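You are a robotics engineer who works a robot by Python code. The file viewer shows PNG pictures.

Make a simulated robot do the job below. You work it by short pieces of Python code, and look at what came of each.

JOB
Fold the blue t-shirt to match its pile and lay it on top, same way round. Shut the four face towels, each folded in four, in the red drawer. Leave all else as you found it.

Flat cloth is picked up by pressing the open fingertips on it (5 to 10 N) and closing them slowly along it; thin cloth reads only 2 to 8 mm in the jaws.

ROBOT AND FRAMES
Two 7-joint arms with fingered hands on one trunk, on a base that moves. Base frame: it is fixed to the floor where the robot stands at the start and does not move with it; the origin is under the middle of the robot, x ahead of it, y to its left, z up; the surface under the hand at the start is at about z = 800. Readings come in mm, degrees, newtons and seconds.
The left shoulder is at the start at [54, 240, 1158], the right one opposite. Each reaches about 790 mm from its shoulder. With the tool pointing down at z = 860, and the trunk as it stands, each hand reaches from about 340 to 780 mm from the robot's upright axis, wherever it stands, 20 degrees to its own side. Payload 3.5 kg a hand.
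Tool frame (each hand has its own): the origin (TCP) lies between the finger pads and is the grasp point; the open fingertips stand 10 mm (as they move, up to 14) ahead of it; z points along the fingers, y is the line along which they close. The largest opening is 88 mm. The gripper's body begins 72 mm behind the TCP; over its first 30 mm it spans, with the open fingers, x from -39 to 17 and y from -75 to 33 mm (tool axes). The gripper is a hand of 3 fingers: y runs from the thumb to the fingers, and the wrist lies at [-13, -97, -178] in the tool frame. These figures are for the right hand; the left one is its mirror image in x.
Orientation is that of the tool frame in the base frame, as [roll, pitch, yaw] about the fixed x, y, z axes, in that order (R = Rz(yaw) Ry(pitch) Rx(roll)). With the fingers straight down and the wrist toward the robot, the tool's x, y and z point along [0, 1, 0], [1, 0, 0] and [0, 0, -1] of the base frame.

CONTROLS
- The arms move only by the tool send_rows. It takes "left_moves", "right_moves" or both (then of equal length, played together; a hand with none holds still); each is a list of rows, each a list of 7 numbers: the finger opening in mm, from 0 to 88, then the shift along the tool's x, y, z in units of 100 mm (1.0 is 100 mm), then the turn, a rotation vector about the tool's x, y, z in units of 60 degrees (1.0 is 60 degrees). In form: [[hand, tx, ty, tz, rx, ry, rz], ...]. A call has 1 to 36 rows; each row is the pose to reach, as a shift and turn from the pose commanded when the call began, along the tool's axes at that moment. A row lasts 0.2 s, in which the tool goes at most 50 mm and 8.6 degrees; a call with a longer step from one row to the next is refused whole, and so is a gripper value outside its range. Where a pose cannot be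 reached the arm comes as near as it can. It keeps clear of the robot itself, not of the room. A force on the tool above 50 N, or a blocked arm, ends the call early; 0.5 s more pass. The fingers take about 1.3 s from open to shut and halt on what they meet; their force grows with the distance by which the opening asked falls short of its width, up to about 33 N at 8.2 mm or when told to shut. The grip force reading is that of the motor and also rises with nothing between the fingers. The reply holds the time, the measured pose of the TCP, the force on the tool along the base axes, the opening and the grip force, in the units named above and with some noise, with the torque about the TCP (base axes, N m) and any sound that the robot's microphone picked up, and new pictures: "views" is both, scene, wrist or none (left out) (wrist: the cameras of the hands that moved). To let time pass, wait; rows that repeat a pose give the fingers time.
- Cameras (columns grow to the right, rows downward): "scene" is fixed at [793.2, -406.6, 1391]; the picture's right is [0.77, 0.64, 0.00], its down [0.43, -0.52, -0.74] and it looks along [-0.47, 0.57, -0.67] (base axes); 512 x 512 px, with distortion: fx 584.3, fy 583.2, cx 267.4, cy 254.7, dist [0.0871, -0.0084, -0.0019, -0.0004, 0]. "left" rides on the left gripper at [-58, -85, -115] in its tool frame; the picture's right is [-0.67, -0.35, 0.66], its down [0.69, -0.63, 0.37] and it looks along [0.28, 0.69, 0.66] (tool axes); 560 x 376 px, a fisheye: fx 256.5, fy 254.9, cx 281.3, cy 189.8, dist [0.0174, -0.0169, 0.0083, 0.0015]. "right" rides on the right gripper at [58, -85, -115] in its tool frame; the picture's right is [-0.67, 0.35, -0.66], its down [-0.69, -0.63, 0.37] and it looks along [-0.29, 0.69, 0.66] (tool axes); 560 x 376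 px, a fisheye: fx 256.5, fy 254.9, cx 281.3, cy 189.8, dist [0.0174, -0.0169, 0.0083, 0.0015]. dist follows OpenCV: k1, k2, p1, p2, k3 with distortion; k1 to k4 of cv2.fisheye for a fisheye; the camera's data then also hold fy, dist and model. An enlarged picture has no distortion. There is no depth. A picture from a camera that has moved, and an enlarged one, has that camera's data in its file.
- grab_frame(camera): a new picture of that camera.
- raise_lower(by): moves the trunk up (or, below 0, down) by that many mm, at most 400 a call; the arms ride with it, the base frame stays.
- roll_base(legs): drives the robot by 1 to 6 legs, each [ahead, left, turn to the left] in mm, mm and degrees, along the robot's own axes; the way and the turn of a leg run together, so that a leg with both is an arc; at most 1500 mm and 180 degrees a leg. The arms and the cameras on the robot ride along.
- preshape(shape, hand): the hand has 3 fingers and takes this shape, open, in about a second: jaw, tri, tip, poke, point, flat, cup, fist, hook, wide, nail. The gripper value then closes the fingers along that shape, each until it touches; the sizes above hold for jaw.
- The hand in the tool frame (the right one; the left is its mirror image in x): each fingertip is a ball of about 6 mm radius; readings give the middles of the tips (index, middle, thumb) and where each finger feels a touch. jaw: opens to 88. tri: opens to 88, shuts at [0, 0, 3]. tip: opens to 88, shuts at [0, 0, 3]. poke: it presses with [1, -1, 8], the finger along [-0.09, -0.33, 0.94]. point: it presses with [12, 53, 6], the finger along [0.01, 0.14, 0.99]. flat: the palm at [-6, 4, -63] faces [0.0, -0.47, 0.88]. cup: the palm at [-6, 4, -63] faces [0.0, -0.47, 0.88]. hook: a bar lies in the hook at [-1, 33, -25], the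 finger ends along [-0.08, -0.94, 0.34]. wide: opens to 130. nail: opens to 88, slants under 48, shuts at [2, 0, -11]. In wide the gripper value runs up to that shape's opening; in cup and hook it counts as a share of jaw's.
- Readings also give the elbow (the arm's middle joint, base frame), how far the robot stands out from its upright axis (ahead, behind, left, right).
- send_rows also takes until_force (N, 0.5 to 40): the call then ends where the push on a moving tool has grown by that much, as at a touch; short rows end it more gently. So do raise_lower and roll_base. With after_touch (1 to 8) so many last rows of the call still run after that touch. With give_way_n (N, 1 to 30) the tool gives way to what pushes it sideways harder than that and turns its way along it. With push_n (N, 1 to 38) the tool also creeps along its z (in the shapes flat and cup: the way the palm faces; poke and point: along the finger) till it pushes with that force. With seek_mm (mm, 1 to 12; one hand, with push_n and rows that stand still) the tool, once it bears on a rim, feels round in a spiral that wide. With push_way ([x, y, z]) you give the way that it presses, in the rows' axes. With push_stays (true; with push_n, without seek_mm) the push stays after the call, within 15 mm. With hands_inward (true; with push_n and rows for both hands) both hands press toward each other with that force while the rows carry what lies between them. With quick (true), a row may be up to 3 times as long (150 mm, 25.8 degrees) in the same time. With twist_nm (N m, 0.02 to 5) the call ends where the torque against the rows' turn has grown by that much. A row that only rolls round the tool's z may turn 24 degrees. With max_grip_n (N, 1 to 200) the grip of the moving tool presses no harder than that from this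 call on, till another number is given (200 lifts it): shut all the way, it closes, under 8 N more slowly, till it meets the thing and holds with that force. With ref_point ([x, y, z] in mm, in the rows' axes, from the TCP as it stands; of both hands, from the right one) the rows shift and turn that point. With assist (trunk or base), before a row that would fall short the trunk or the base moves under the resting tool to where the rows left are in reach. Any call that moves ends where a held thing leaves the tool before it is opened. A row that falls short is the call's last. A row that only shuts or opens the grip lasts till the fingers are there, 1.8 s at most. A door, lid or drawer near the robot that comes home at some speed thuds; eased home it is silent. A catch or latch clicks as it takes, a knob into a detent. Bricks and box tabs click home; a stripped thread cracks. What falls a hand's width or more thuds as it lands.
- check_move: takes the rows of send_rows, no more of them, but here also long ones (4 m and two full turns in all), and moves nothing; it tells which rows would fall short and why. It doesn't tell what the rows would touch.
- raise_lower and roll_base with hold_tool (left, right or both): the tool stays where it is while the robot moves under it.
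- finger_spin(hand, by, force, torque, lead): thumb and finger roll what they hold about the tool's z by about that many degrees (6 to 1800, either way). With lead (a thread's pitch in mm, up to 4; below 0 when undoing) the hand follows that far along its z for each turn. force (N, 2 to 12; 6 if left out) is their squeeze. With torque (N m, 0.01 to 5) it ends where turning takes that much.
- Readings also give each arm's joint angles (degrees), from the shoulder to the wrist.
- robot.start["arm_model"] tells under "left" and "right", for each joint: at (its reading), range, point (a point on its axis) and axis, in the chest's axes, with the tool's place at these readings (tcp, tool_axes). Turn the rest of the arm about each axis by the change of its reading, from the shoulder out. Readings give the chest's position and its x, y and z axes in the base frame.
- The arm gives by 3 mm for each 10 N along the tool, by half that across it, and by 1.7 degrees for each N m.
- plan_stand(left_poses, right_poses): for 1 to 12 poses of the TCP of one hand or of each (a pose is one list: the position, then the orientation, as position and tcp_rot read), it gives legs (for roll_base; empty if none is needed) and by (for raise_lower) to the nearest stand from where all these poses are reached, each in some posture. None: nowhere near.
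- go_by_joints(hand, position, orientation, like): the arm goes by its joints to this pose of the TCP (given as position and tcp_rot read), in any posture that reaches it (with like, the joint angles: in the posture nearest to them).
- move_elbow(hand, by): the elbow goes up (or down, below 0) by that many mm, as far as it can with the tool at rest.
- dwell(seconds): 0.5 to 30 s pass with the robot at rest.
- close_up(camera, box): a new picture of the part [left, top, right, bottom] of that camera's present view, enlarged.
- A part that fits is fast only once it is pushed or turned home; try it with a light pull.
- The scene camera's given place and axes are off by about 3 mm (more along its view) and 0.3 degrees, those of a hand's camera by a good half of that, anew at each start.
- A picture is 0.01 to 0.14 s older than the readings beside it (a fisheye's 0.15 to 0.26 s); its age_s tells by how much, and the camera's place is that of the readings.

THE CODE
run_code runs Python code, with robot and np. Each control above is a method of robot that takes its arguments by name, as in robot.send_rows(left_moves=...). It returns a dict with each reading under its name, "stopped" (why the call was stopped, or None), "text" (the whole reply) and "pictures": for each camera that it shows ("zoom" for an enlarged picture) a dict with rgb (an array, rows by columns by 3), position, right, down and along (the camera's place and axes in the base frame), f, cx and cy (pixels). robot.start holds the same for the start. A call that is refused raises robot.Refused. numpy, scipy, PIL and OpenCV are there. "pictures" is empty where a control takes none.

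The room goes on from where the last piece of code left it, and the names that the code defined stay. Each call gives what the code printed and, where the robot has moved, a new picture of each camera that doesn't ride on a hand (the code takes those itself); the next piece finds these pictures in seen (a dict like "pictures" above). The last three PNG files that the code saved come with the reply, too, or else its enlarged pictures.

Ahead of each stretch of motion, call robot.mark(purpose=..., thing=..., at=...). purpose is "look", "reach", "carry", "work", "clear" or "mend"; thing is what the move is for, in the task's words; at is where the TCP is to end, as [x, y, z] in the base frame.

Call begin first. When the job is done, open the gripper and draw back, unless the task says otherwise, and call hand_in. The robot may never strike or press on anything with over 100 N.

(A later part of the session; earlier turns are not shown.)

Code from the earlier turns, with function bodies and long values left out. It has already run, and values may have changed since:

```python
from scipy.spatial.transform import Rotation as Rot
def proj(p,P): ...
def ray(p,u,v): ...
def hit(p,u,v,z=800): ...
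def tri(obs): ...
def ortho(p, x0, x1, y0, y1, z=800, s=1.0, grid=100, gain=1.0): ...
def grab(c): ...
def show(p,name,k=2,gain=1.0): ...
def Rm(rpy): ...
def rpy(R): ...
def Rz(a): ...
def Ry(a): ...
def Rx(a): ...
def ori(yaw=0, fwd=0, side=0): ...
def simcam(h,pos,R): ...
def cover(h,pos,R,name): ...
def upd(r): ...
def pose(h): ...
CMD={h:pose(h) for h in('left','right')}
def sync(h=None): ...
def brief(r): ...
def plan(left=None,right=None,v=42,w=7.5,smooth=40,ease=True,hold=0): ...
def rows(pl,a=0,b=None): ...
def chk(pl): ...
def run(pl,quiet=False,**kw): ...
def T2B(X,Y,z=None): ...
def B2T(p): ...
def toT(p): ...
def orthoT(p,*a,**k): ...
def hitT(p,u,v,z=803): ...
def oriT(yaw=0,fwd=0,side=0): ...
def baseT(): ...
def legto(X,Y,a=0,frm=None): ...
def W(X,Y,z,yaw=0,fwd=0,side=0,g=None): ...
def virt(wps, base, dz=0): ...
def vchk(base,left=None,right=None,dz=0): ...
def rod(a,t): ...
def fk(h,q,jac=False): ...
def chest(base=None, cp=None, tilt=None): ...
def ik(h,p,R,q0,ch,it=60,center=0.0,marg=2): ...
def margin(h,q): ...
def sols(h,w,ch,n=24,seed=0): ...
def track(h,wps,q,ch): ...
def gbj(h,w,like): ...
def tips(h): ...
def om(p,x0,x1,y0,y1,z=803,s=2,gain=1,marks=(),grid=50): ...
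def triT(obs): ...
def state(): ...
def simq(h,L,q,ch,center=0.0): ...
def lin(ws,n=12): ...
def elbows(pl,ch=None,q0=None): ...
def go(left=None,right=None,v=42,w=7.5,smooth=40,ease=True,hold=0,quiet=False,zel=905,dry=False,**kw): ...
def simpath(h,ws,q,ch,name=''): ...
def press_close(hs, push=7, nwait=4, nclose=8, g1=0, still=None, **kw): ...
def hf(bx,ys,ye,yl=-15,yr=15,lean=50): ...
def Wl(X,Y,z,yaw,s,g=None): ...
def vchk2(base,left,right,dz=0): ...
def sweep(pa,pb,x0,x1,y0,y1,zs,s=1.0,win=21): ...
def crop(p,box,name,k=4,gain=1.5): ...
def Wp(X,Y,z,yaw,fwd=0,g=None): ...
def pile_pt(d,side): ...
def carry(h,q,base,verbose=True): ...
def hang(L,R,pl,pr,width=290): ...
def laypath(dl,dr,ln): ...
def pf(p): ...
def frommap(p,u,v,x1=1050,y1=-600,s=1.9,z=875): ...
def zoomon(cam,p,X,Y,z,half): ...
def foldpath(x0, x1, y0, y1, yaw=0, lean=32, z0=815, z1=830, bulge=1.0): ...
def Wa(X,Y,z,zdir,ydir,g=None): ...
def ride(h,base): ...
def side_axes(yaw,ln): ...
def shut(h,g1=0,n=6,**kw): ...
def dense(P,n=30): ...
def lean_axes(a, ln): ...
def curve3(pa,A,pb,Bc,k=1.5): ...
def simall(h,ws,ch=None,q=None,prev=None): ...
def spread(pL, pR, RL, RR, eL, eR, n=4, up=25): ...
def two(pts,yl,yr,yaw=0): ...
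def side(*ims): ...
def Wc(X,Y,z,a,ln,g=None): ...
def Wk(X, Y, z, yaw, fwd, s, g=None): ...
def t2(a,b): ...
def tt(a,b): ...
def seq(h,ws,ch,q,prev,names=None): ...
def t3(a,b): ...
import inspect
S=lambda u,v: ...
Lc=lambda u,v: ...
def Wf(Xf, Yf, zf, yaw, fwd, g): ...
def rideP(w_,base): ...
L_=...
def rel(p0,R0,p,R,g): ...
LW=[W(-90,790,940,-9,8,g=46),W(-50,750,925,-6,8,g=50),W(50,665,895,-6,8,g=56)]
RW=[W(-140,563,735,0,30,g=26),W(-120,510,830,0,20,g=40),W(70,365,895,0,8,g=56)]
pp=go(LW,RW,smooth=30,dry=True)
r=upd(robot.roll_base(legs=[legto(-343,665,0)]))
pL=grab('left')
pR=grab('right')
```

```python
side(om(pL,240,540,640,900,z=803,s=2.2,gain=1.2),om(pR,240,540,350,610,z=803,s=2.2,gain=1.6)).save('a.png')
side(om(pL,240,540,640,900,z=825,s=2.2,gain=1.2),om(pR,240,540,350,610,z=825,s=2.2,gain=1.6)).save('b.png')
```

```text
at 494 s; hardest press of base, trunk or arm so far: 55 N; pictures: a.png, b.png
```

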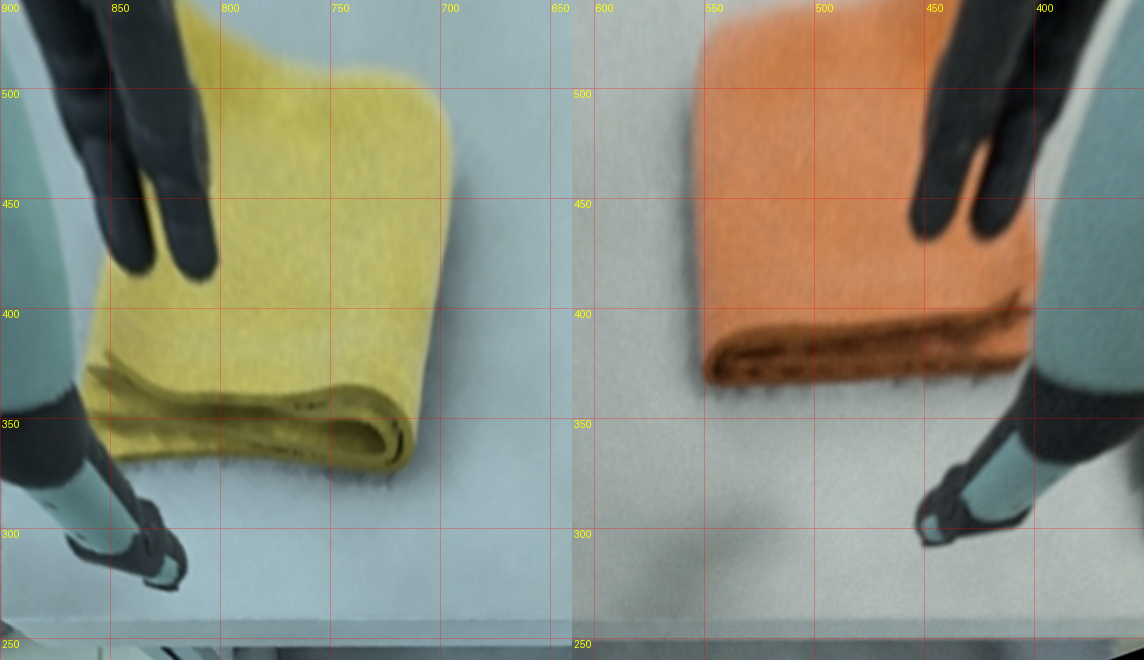

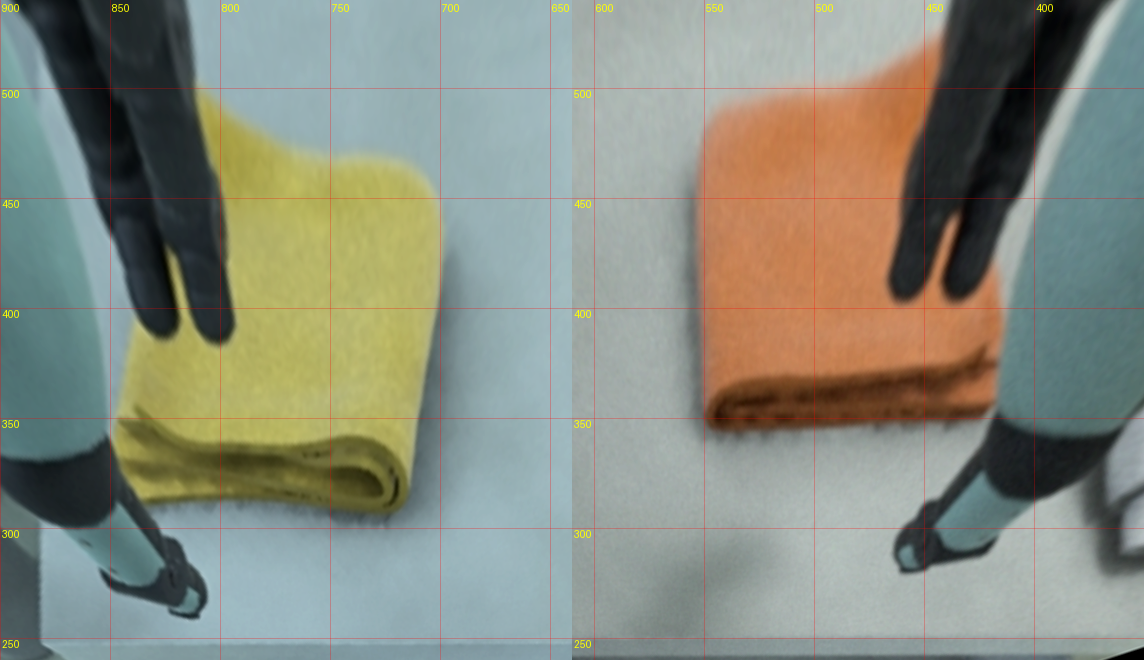

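```python
robot.mark(purpose='reach',thing='yellow and orange face towels',at=B2T(Wf(414,474,821,1,5,56)[0]).tolist() and Wf(414,474,821,1,5,56)[0].tolist())
LW=[Wf(379,789,862,-5,5,56),Wf(379,789,835,-5,5,56)]
RW=[Wf(414,474,862,1,5,56),Wf(414,474,835,1,5,56)]
pp=plan(LW,RW,v=36,smooth=25)
for h,w_ in (('left',lambda z:Wf(379,789,z,-5,5,56)),('right',lambda z:Wf(414,474,z,1,5,56))):
    pp[h]+= [w_(828),w_(823),w_(820),w_(820),w_(820)]
print(chk(pp),elbows(pp))
r=run(pp)
print(tips('left'),tips('right'))
pL=grab('left'); pR=grab('right'); show(pL,'a.png',2,1.1); show(pR,'b.png',2,1.6)
```

```text
every row is in reach {'left': {'zmin': None, 'last': array([   1.,  954., 1080.]), 'err': 0, 'marg': 49, 'wrist': 989, 'q': array([ 74.,  29., -76.,  51.,  60., -46.,  64.])}, 'right': {'zmin': None, 'last': array([  -1.,  390., 1064.]), 'err': 0, 'marg': 31, 'wrist': 989, 'q': array([ 71.,  25., -57.,  33.,  60., -44.,  42.])}}
t=496.0 stop=None
 L p=[253.6, 825.7, 820.2] rot=[174.7, 0.0, 91.4] F=[0.6, 1.3, 1.4] open=56.9 gf=0.1
 R p=[325.2, 513.4, 820.0] rot=[175.1, -0.1, 97.5] F=[-2.8, -0.2, 3.4] open=53.5 gf=0.0
 left joints allow a turn about the tool's z of: [10.0, -50.0]
 right joints allow a turn about the tool's z of: [30.0, -10.0]
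 hardest press of base, trunk or arm so far: 55 N
 stops so far: 2
[array([378.7, 784.4, 820.1]), array([380.1, 797.8, 820.5]), array([312.2, 795.1, 813.9])] [array([415.5, 478.7, 819.3]), array([415.1, 465.2, 819.7]), array([348. , 472.4, 814.6])]
at 496 s; hardest press of base, trunk or arm so far: 55 N; pictures: scene, a.png, b.png
```

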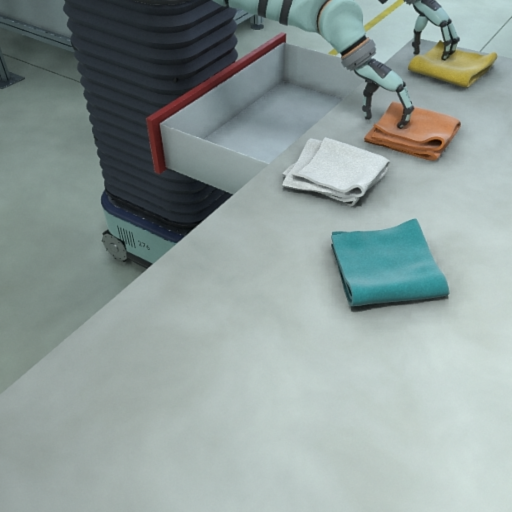

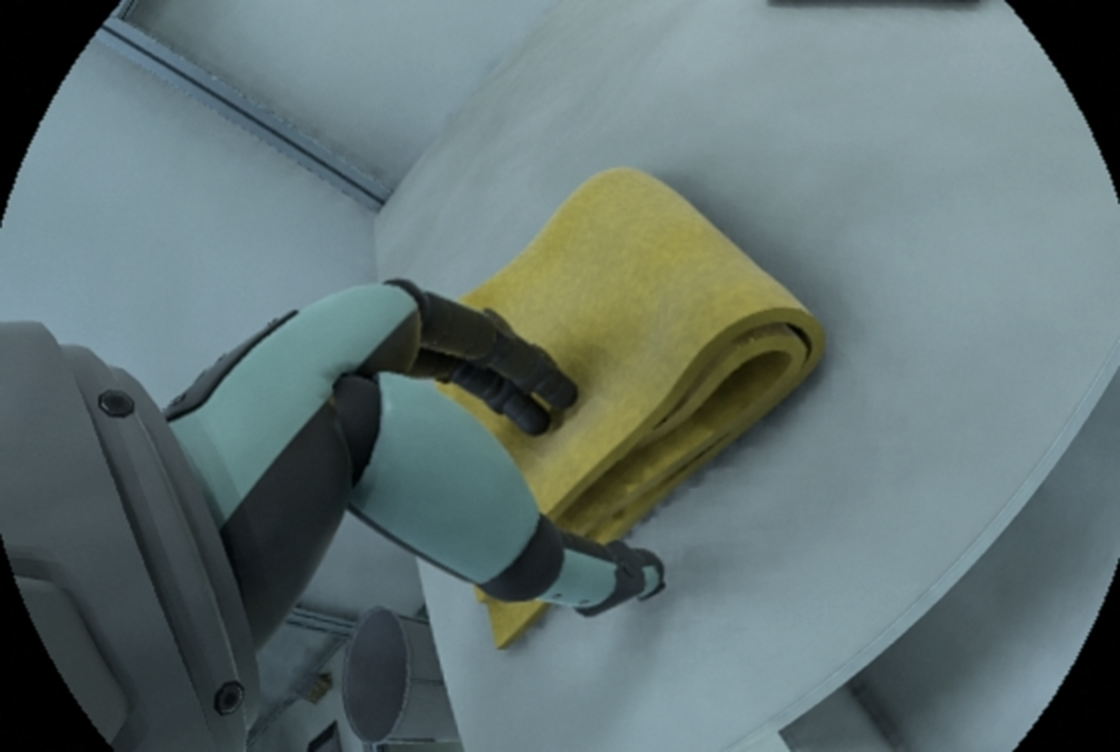

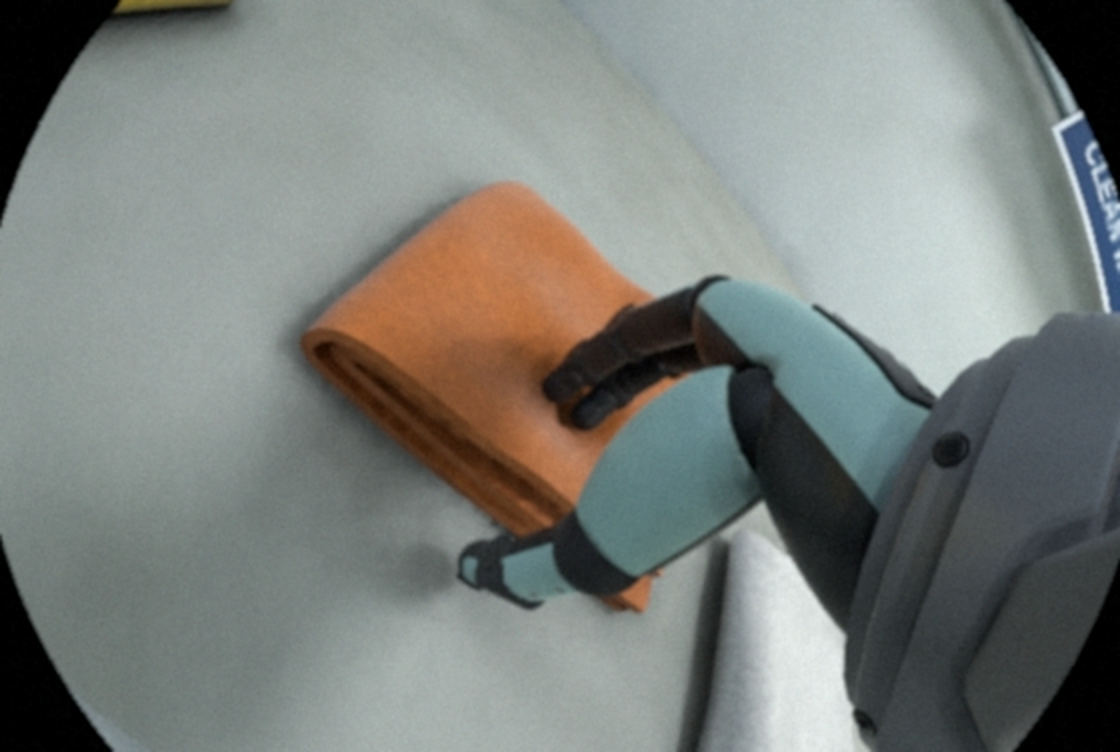

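```python
robot.mark(purpose='work',thing='yellow and orange face towels (slide to the edge)',at=Wf(263,470,819,0,45,56)[0].tolist())
def dragw(X0,Y0,Y1,yaw0,yaw1,g=56,z=819,Xs=(345,315,300,281,263),ls=(5,6,19,33,45)):
    out=[]
    for X,l in zip(Xs,ls):
        t=(X0-X)/(X0-Xs[-1]); out.append(Wf(X,Y0+(Y1-Y0)*t,z,yaw0+(yaw1-yaw0)*t,l,g))
    return out
LW=dragw(379,789,784,-5,-3); RW=dragw(414,474,474,1,0,z=819.5)
pp=go(LW,RW,v=22,w=6,smooth=10,dry=True)
for h in pp: print([np.round(B2T(x[0]+x[1]@np.array([0,-34.5,1.5]))).tolist() for x in pp[h]])
r=go(LW,RW,v=22,w=6,smooth=10,hold=0)
print(tips('left'),tips('right'))
pL=grab('left'); pR=grab('right'); show(pL,'a.png',2,1.1); show(pR,'b.png',2,1.6)
```

```text
every row is in reach 12 rows
  left {'zmin': None, 'last': array([ -99., 1030.,  969.]), 'err': 0, 'marg': 45, 'wrist': 854, 'q': array([ 44.,  36., -71.,  87., -25., -68., 127.])}
  right {'zmin': None, 'last': array([-159.,  275.,  938.]), 'err': 0, 'marg': 39, 'wrist': 855, 'q': array([ 29.,  37., -50.,  90., -35., -54., 114.])}
[[305.0, 795.0, 815.0], [295.0, 794.0, 815.0], [284.0, 793.0, 815.0], [269.0, 792.0, 814.0], [247.0, 791.0, 812.0], [241.0, 790.0, 806.0], [236.0, 790.0, 799.0], [230.0, 789.0, 793.0], [225.0, 788.0, 786.0], [220.0, 788.0, 780.0], [216.0, 787.0, 774.0], [214.0, 787.0, 772.0]]
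[[335.0, 473.0, 815.0], [313.0, 473.0, 815.0], [291.0, 473.0, 815.0], [269.0, 473.0, 815.0], [247.0, 474.0, 813.0], [241.0, 474.0, 807.0], [235.0, 474.0, 800.0], [230.0, 474.0, 793.0], [225.0, 474.0, 787.0], [220.0, 474.0, 781.0], [216.0, 474.0, 775.0], [214.0, 474.0, 772.0]]
t=499.6 stop=None
 L p=[146.0, 807.1, 797.7] rot=[135.2, 0.0, 93.4] F=[-1.8, 1.3, 0.8] open=57.1 gf=0.1
 R p=[181.5, 497.5, 797.9] rot=[134.8, -0.1, 96.4] F=[-4.2, -0.9, 1.6] open=54.0 gf=0.1
 left joints allow a turn about the tool's z of: [300.0, -100.0]
 right joints allow a turn about the tool's z of: [100.0, -300.0]
 hardest press of base, trunk or arm so far: 55 N
 stops so far: 2
[array([261.8, 778.3, 818.6]), array([262.9, 793.2, 819.6]), array([214.7, 787. , 771.5])] [array([262. , 478.3, 819.5]), array([262.6, 465. , 819.5]), array([214.7, 473.5, 772.3])]
at 500 s; hardest press of base, trunk or arm so far: 55 N; pictures: scene, a.png, b.png
```

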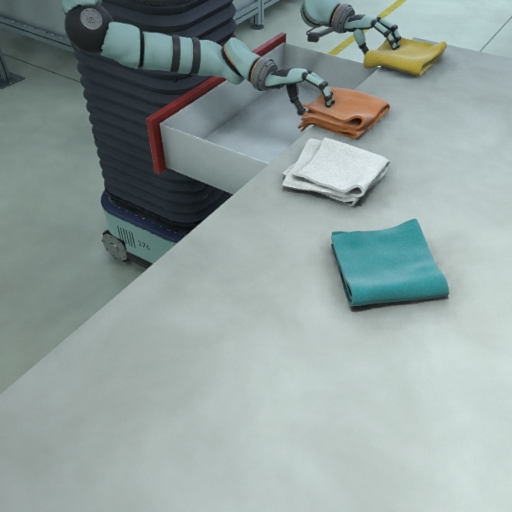

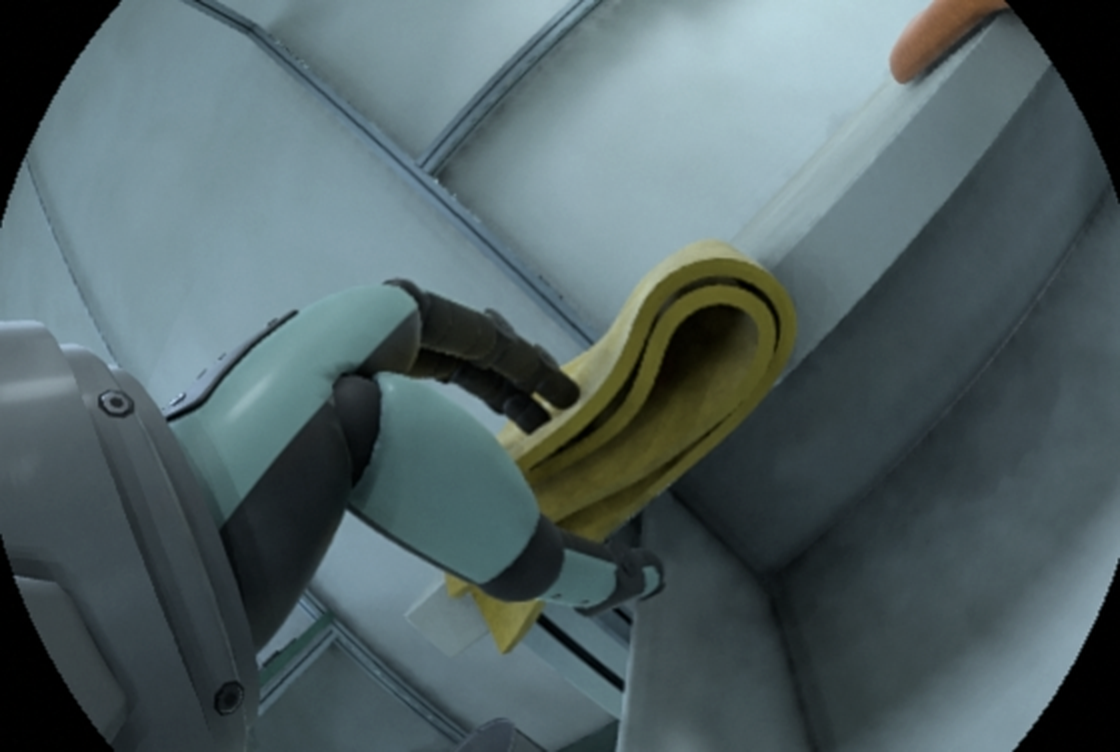

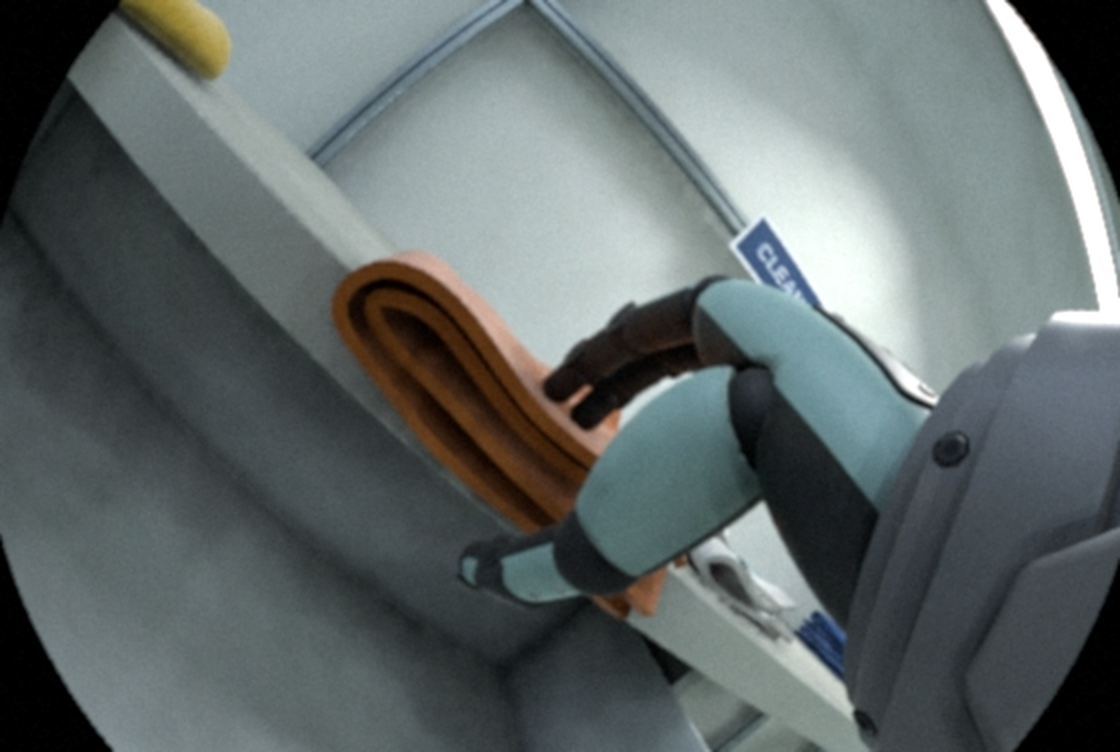

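```python
robot.mark(purpose='reach',thing='yellow and orange face towels (clamp the edge)',at=Wf(258,474,821,0,45,10)[0].tolist())
def clampw(Y,yaw,g0=56,X=263,z=819,ge=8,g1=2,n=6):
    L=[]
    for i,g in enumerate(np.linspace(g0,ge,n+1)[1:]):
        t=(i+1)/n; w_=Wf(X-5*t*t,Y,z+2*t*t,yaw,45,g); L.append((w_[0],w_[1],float(g)))
    L+=[(L[-1][0],L[-1][1],float(g1))]
    return L
pp={'left':clampw(784,-3),'right':clampw(474,0,z=819.5)}
r=run(pp,max_grip_n=14)
print(tips('left'),tips('right'))
pL=grab('left'); pR=grab('right'); show(pL,'a.png',2,1.1); show(pR,'b.png',2,1.6)
```

```text
t=501.9 stop=None
 L p=[158.5, 807.7, 815.6] rot=[134.8, -0.3, 93.9] F=[-0.5, 0.4, 1.8] open=8.4 gf=13.9
 R p=[194.1, 499.1, 816.8] rot=[134.8, -0.1, 96.5] F=[-4.5, -1.2, 1.5] open=4.8 gf=13.7
 left joints allow a turn about the tool's z of: [310.0, -100.0]
 right joints allow a turn about the tool's z of: [100.0, -300.0]
 hardest press of base, trunk or arm so far: 55 N
 stops so far: 2
[array([256.9, 778.6, 819.2]), array([258.3, 793.1, 820.6]), array([245.1, 785. , 809.5])] [array([258.2, 479.1, 820. ]), array([258.6, 463.9, 820.3]), array([243.4, 473.7, 806.7])]
at 502 s; hardest press of base, trunk or arm so far: 55 N; pictures: scene, a.png, b.png
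```

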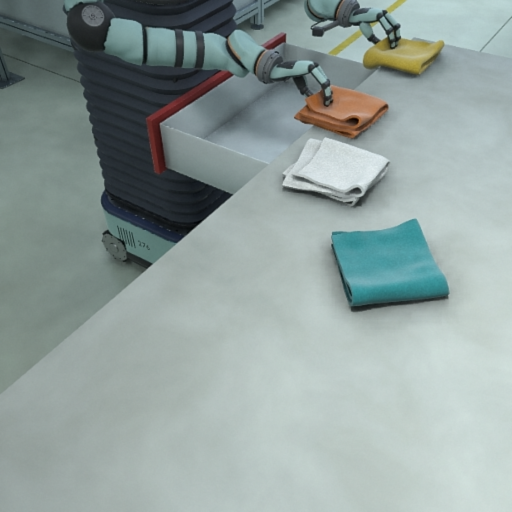

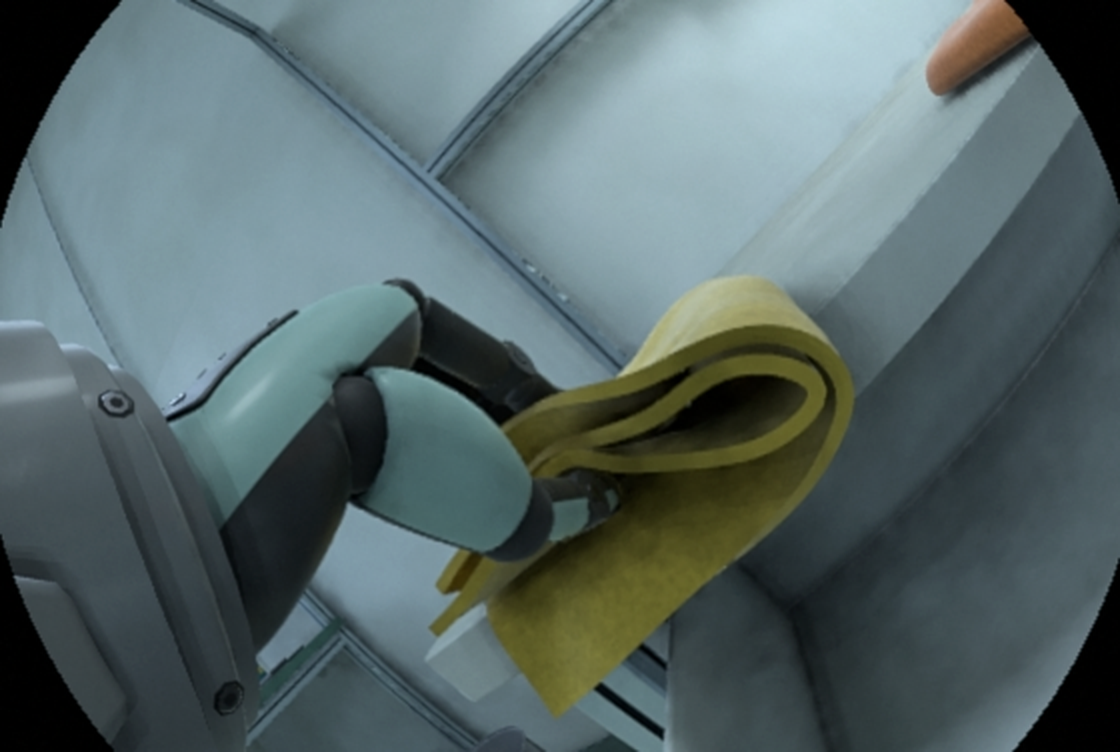

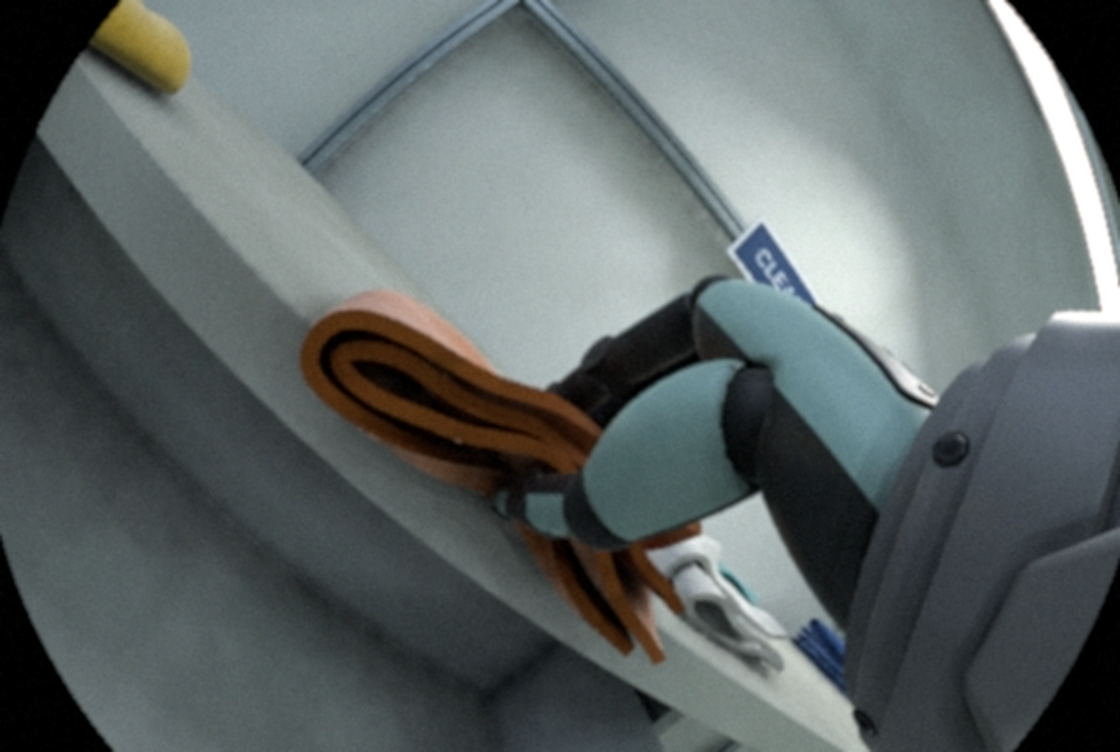

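```python
r1=robot.close_up(camera='right',box=[140,130,380,350]); show(r1['pictures']['zoom'],'a.png',2,2.2)
r2=robot.close_up(camera='left',box=[200,130,440,370]); show(r2['pictures']['zoom'],'b.png',2,1.5)
r3=robot.close_up(camera='scene',box=[285,20,455,150]); show(r3['pictures']['zoom'],'c.png',2,1.2)
```

```text
at 502 s; hardest press of base, trunk or arm so far: 55 N; pictures: a.png, b.png, c.png
```

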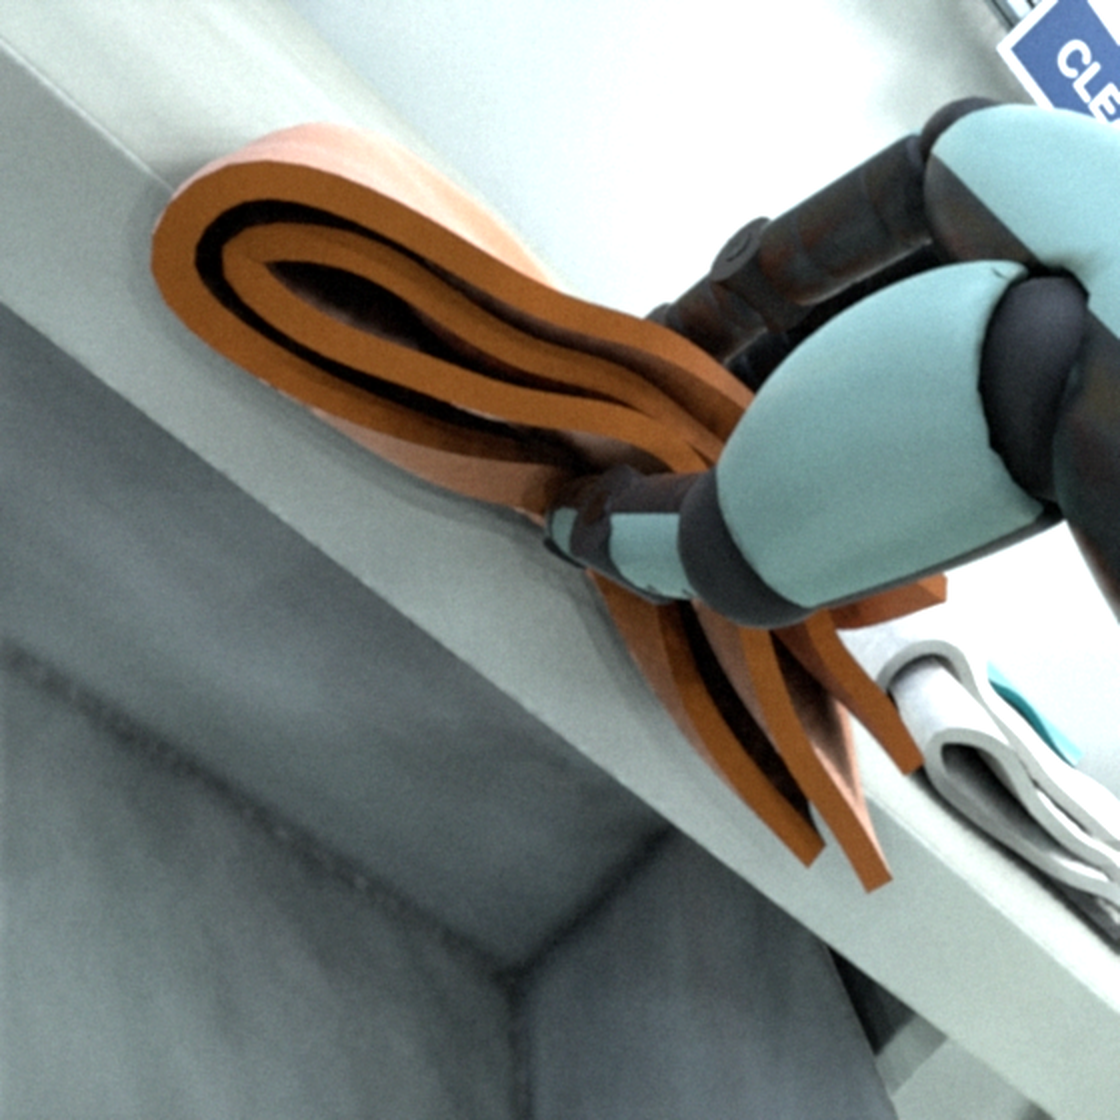

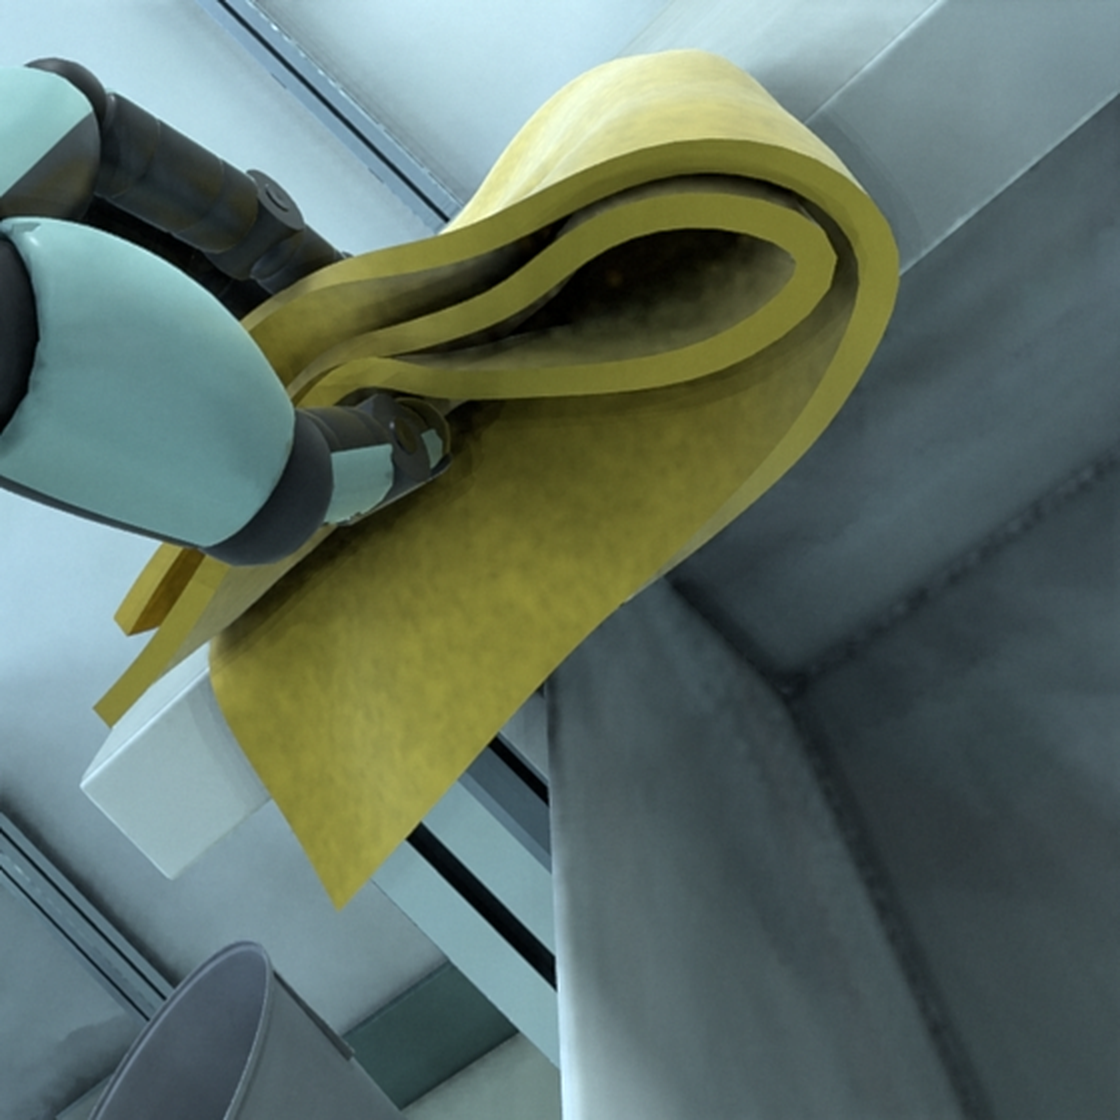

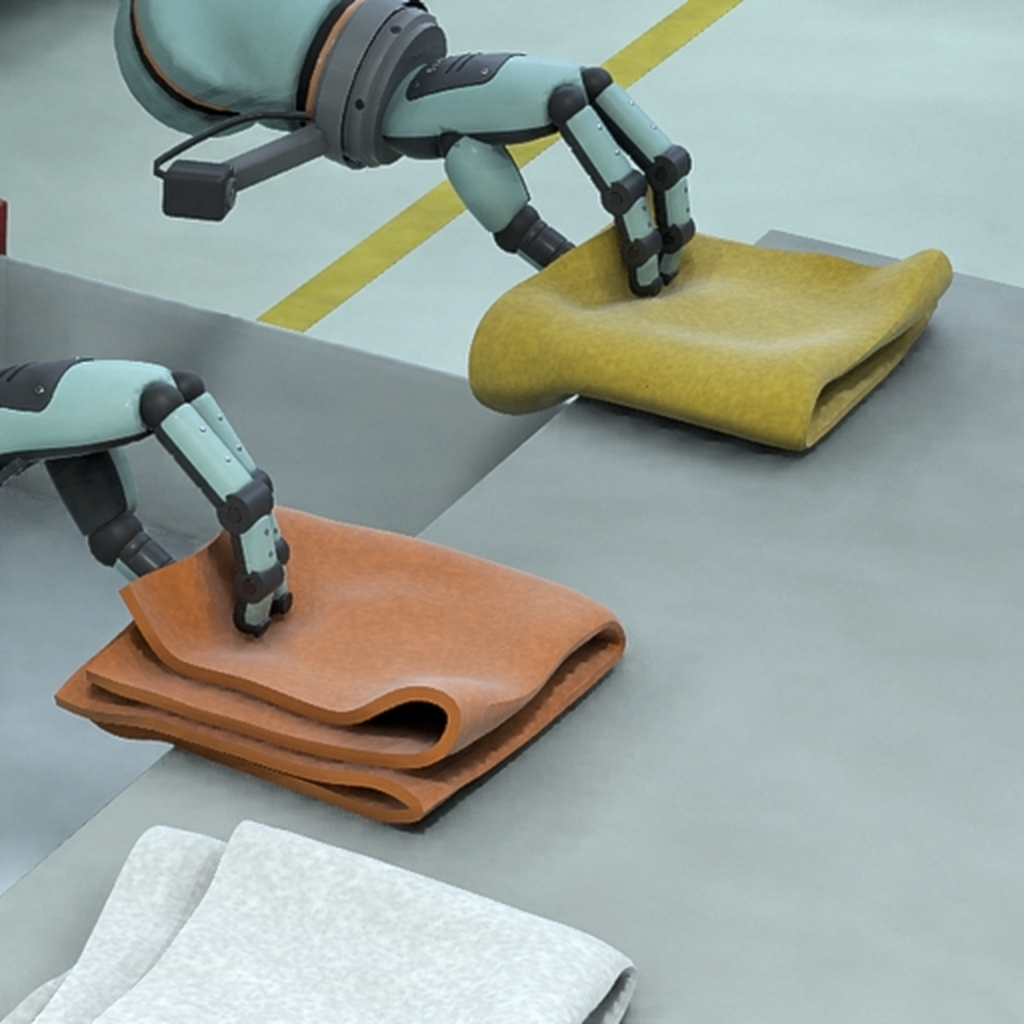

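```python
robot.mark(purpose='mend',thing='yellow and orange face towels (regrip with the lowest layer)',at=Wf(284,474,833,0,45,88)[0].tolist())
def openw(Y,yaw):
    L=[]
    for X,z,g in((258,821,14),(259,821,26),(260,821,38),(261,822,50),(262,825,62),(267,830,74),(276,833,84),(282,834,88)):
        w_=Wf(X,Y,z,yaw,45,g); L.append((w_[0],w_[1],float(g)))
    return L
pp={'left':openw(784,-3),'right':openw(474,0)}
print(chk(pp)); r=run(pp)
print(tips('left'),tips('right'))
pL=grab('left'); pR=grab('right'); show(pL,'a.png',2,1.1); show(pR,'b.png',2,1.6)
r3=robot.close_up(camera='scene',box=[285,20,455,150]); show(r3['pictures']['zoom'],'c.png',2,1.2)
```

```text
every row is in reach
t=504.1 stop=None
 L p=[154.3, 808.5, 800.5] rot=[134.8, -0.3, 93.9] F=[-1.6, 0.2, -1.7] open=82.3 gf=0.0
 R p=[189.8, 498.3, 800.8] rot=[134.8, -0.1, 96.4] F=[-2.4, -0.3, -0.5] open=81.8 gf=0.0
 left joints allow a turn about the tool's z of: [300.0, -100.0]
 right joints allow a turn about the tool's z of: [100.0, -300.0]
 hardest press of base, trunk or arm so far: 55 N
 stops so far: 2
[array([280.4, 779.5, 832.4]), array([281.2, 793.2, 832.4]), array([212.9, 787.7, 765. ])] [array([281.7, 479.5, 832.5]), array([281.3, 463.9, 832.2]), array([213.1, 473.7, 765.5])]
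at 504 s; hardest press of base, trunk or arm so far: 55 N; pictures: scene, a.png, b.png, c.png
```

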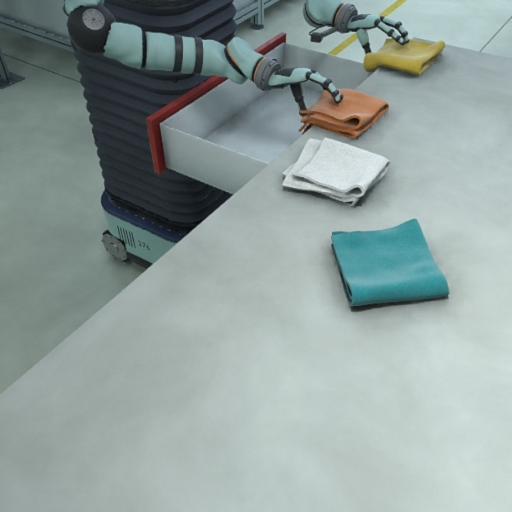

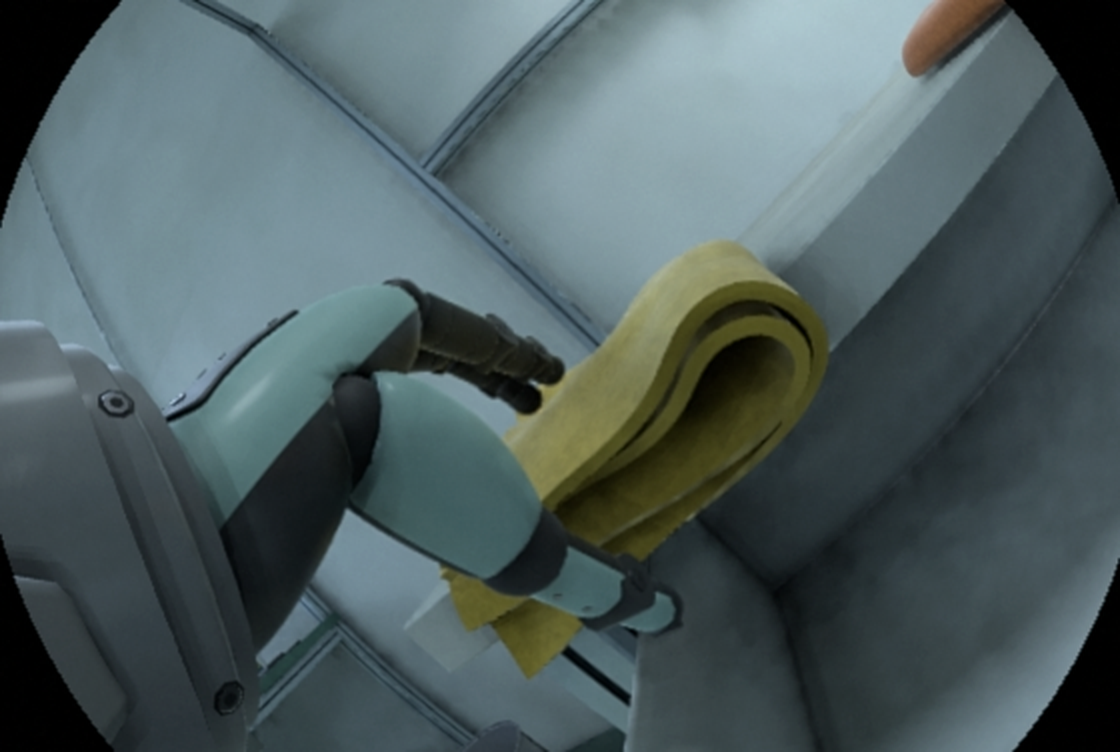

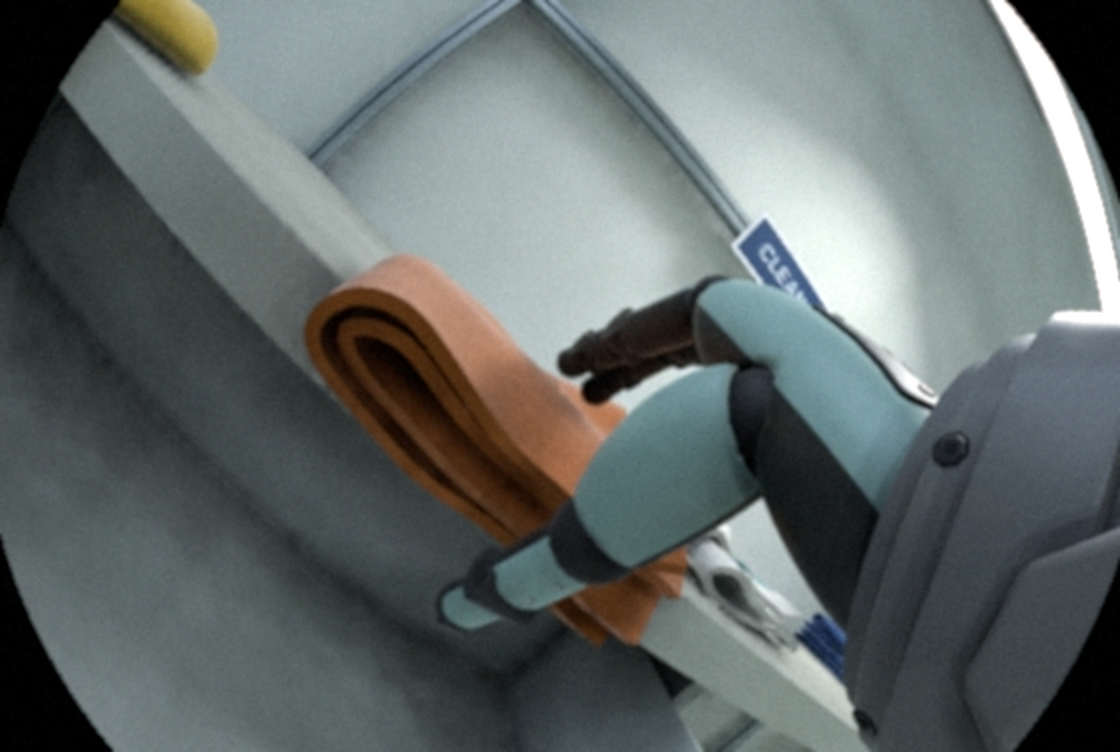

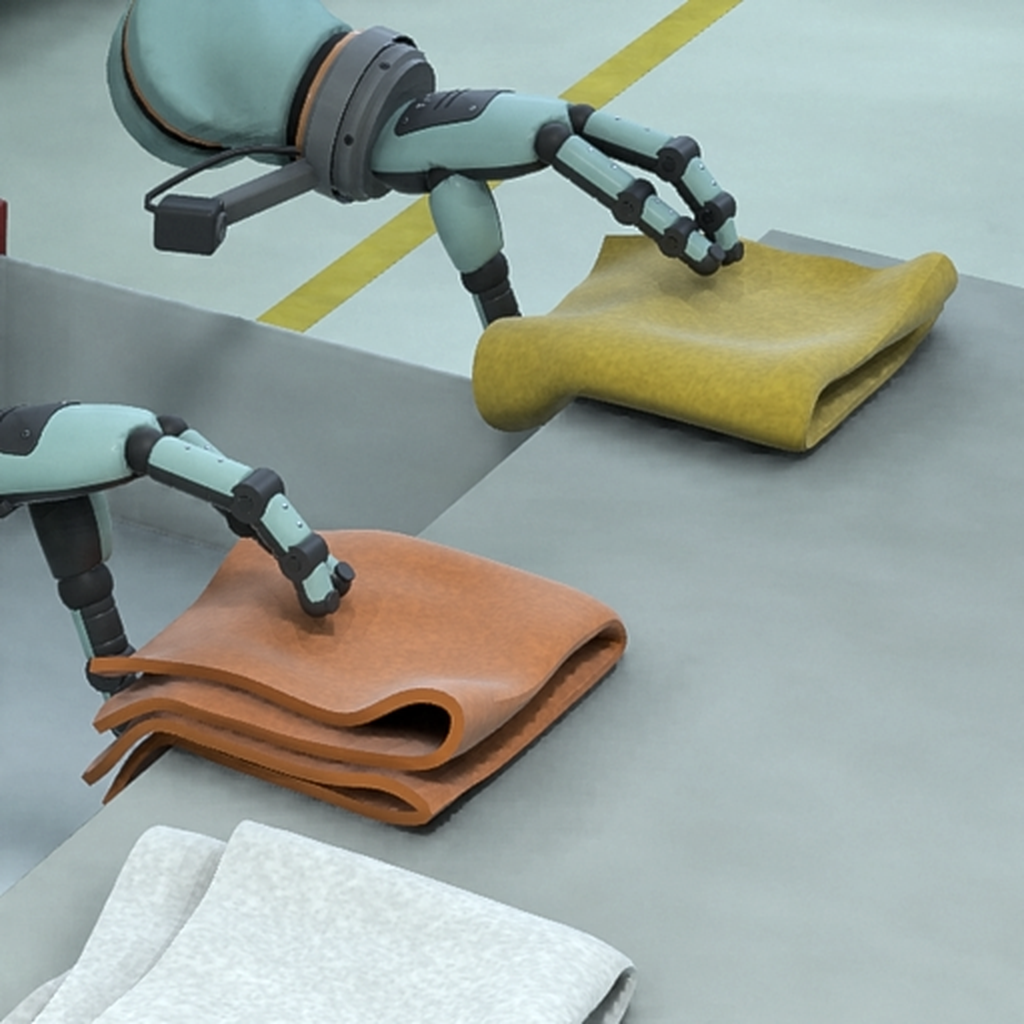

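```python
def rayX(p,u,v,Xs=(220,230,240,250)):
    o=B2T(p['position']); a=B2T(hit(p,u,v,700)); d=a-o
    return [np.round(o+d*(X-o[0])/d[0]).tolist() for X in Xs]
print('L cam',B2T(pL['position']).round(),'R cam',B2T(pR['position']).round())
for uv in((700,510),(645,560),(578,628),(528,678)): print('Y',rayX(pL,uv[0]/2,uv[1]/2))
for uv in((420,485),(500,548),(555,610),(600,643)): print('O',rayX(pR,uv[0]/2,uv[1]/2))
z3=r3['pictures']['zoom']
print('orange bottom corner',triT([(pR,600/2,643/2),(z3,106/2,802/2)]),'2nd',triT([(pR,637/2,643/2),(z3,88/2,783/2)]))
```

```text
L cam [100. 734. 821.] R cam [103. 532. 821.]
Y [[220.0, 763.0, 777.0], [230.0, 765.0, 774.0], [240.0, 768.0, 770.0], [250.0, 770.0, 766.0]]
Y [[220.0, 783.0, 777.0], [230.0, 787.0, 773.0], [240.0, 791.0, 769.0], [250.0, 795.0, 765.0]]
Y [[220.0, 812.0, 772.0], [230.0, 819.0, 768.0], [240.0, 825.0, 764.0], [250.0, 832.0, 760.0]]
Y [[220.0, 839.0, 768.0], [230.0, 848.0, 763.0], [240.0, 857.0, 759.0], [250.0, 866.0, 754.0]]
O [[220.0, 503.0, 782.0], [230.0, 501.0, 779.0], [240.0, 498.0, 775.0], [250.0, 496.0, 772.0]]
O [[220.0, 476.0, 783.0], [230.0, 472.0, 779.0], [240.0, 467.0, 776.0], [250.0, 462.0, 773.0]]
O [[220.0, 450.0, 778.0], [230.0, 443.0, 774.0], [240.0, 436.0, 770.0], [250.0, 429.0, 766.0]]
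O [[220.0, 430.0, 777.0], [230.0, 421.0, 773.0], [240.0, 412.0, 770.0], [250.0, 404.0, 766.0]]
orange bottom corner (array([233.3, 417.2, 771.6]), [0.7, 0.7]) 2nd (array([229.6, 410.1, 780.8]), [0.1, 0.1])
at 504 s; hardest press of base, trunk or arm so far: 55 N; pictures: none, as the robot has not moved
```

```python
p0,R0=pose('right')
def inplane(u,v,x0=0):
    o=R0.T@(pR['position']-p0); a=R0.T@(hit(pR,u/2,v/2,600)-p0); d=a-o
    return np.round(o+d*(x0-o[0])/d[0])
for g,pts in ((82,((460,605),(487,585),(535,575),(585,548))),(54,((476,567),(497,563),(535,570),(588,553))),(28,((493,533),(503,532),(535,545),(595,540))),(5,((512,497),(525,493),(548,512),(600,510)))):
    print(g,[inplane(*q_).tolist()[1:] for q_ in pts])
```

```text
82 [[-46.0, 6.0], [-40.0, -3.0], [-39.0, -22.0], [-33.0, -36.0]]
54 [[-34.0, 8.0], [-33.0, -2.0], [-37.0, -21.0], [-35.0, -37.0]]
28 [[-21.0, 9.0], [-22.0, 3.0], [-29.0, -16.0], [-32.0, -38.0]]
5 [[-7.0, 9.0], [-7.0, 3.0], [-19.0, -15.0], [-23.0, -36.0]]
at 504 s; hardest press of base, trunk or arm so far: 55 N; pictures: none, as the robot has not moved
```

```python
def FT(Xf,zf,Xt,zt,Y,yaw=0):
    # pose from where the fingertips and the thumb tip are (X,z)
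    d=np.hypot(Xf-Xt,zf-zt); f_=np.degrees(np.arctan2(zf-zt,Xf-Xt))-1
    g=float(np.clip(d-13,2,88)); return Wf(Xf,Y,zf,yaw,f_,g)
robot.mark(purpose='mend',thing='yellow and orange face towels (shorten the overhang)',at=FT(286,819.5,228,762,474)[0].tolist())
path=[(276,827,212,763),(273,822,213,762),(272,819.5,214,762),(276,819.5,218,762),(281,819.5,223,762),(286,819.5,228,762)]
pp={'left':[FT(*a,784,-3) for a in path],'right':[FT(*a,474,0) for a in path]}
print(chk(pp),[round(x[2]) for x in pp['left']]); r=run(pp)
print(tips('left'),tips('right'))
pL=grab('left'); pR=grab('right'); show(pL,'a.png',2,1.1); show(pR,'b.png',2,1.6)
r3=robot.close_up(camera='scene',box=[285,20,455,150]); show(r3['pictures']['zoom'],'c.png',2,1.2)
```

```text
every row is in reach [78, 72, 69, 69, 69, 69]
t=506.1 stop=None
 L p=[164.8, 809.3, 793.4] rot=[135.8, -0.2, 93.9] F=[-1.4, 0.8, -0.3] open=68.9 gf=0.1
 R p=[199.1, 499.6, 793.9] rot=[135.9, 0.1, 96.4] F=[-5.3, 0.0, 2.3] open=72.5 gf=4.5
 left joints allow a turn about the tool's z of: [310.0, -100.0]
 right joints allow a turn about the tool's z of: [110.0, -300.0]
 hardest press of base, trunk or arm so far: 55 N
 stops so far: 2
[array([286. , 779.3, 820.5]), array([287.3, 792.9, 819.4]), array([228.1, 786.7, 762. ])] [array([286.9, 478.9, 817.7]), array([286.3, 464.8, 820. ]), array([226.6, 473.6, 763.2])]
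at 506 s; hardest press of base, trunk or arm so far: 55 N; pictures: scene, a.png, b.png, c.png
```

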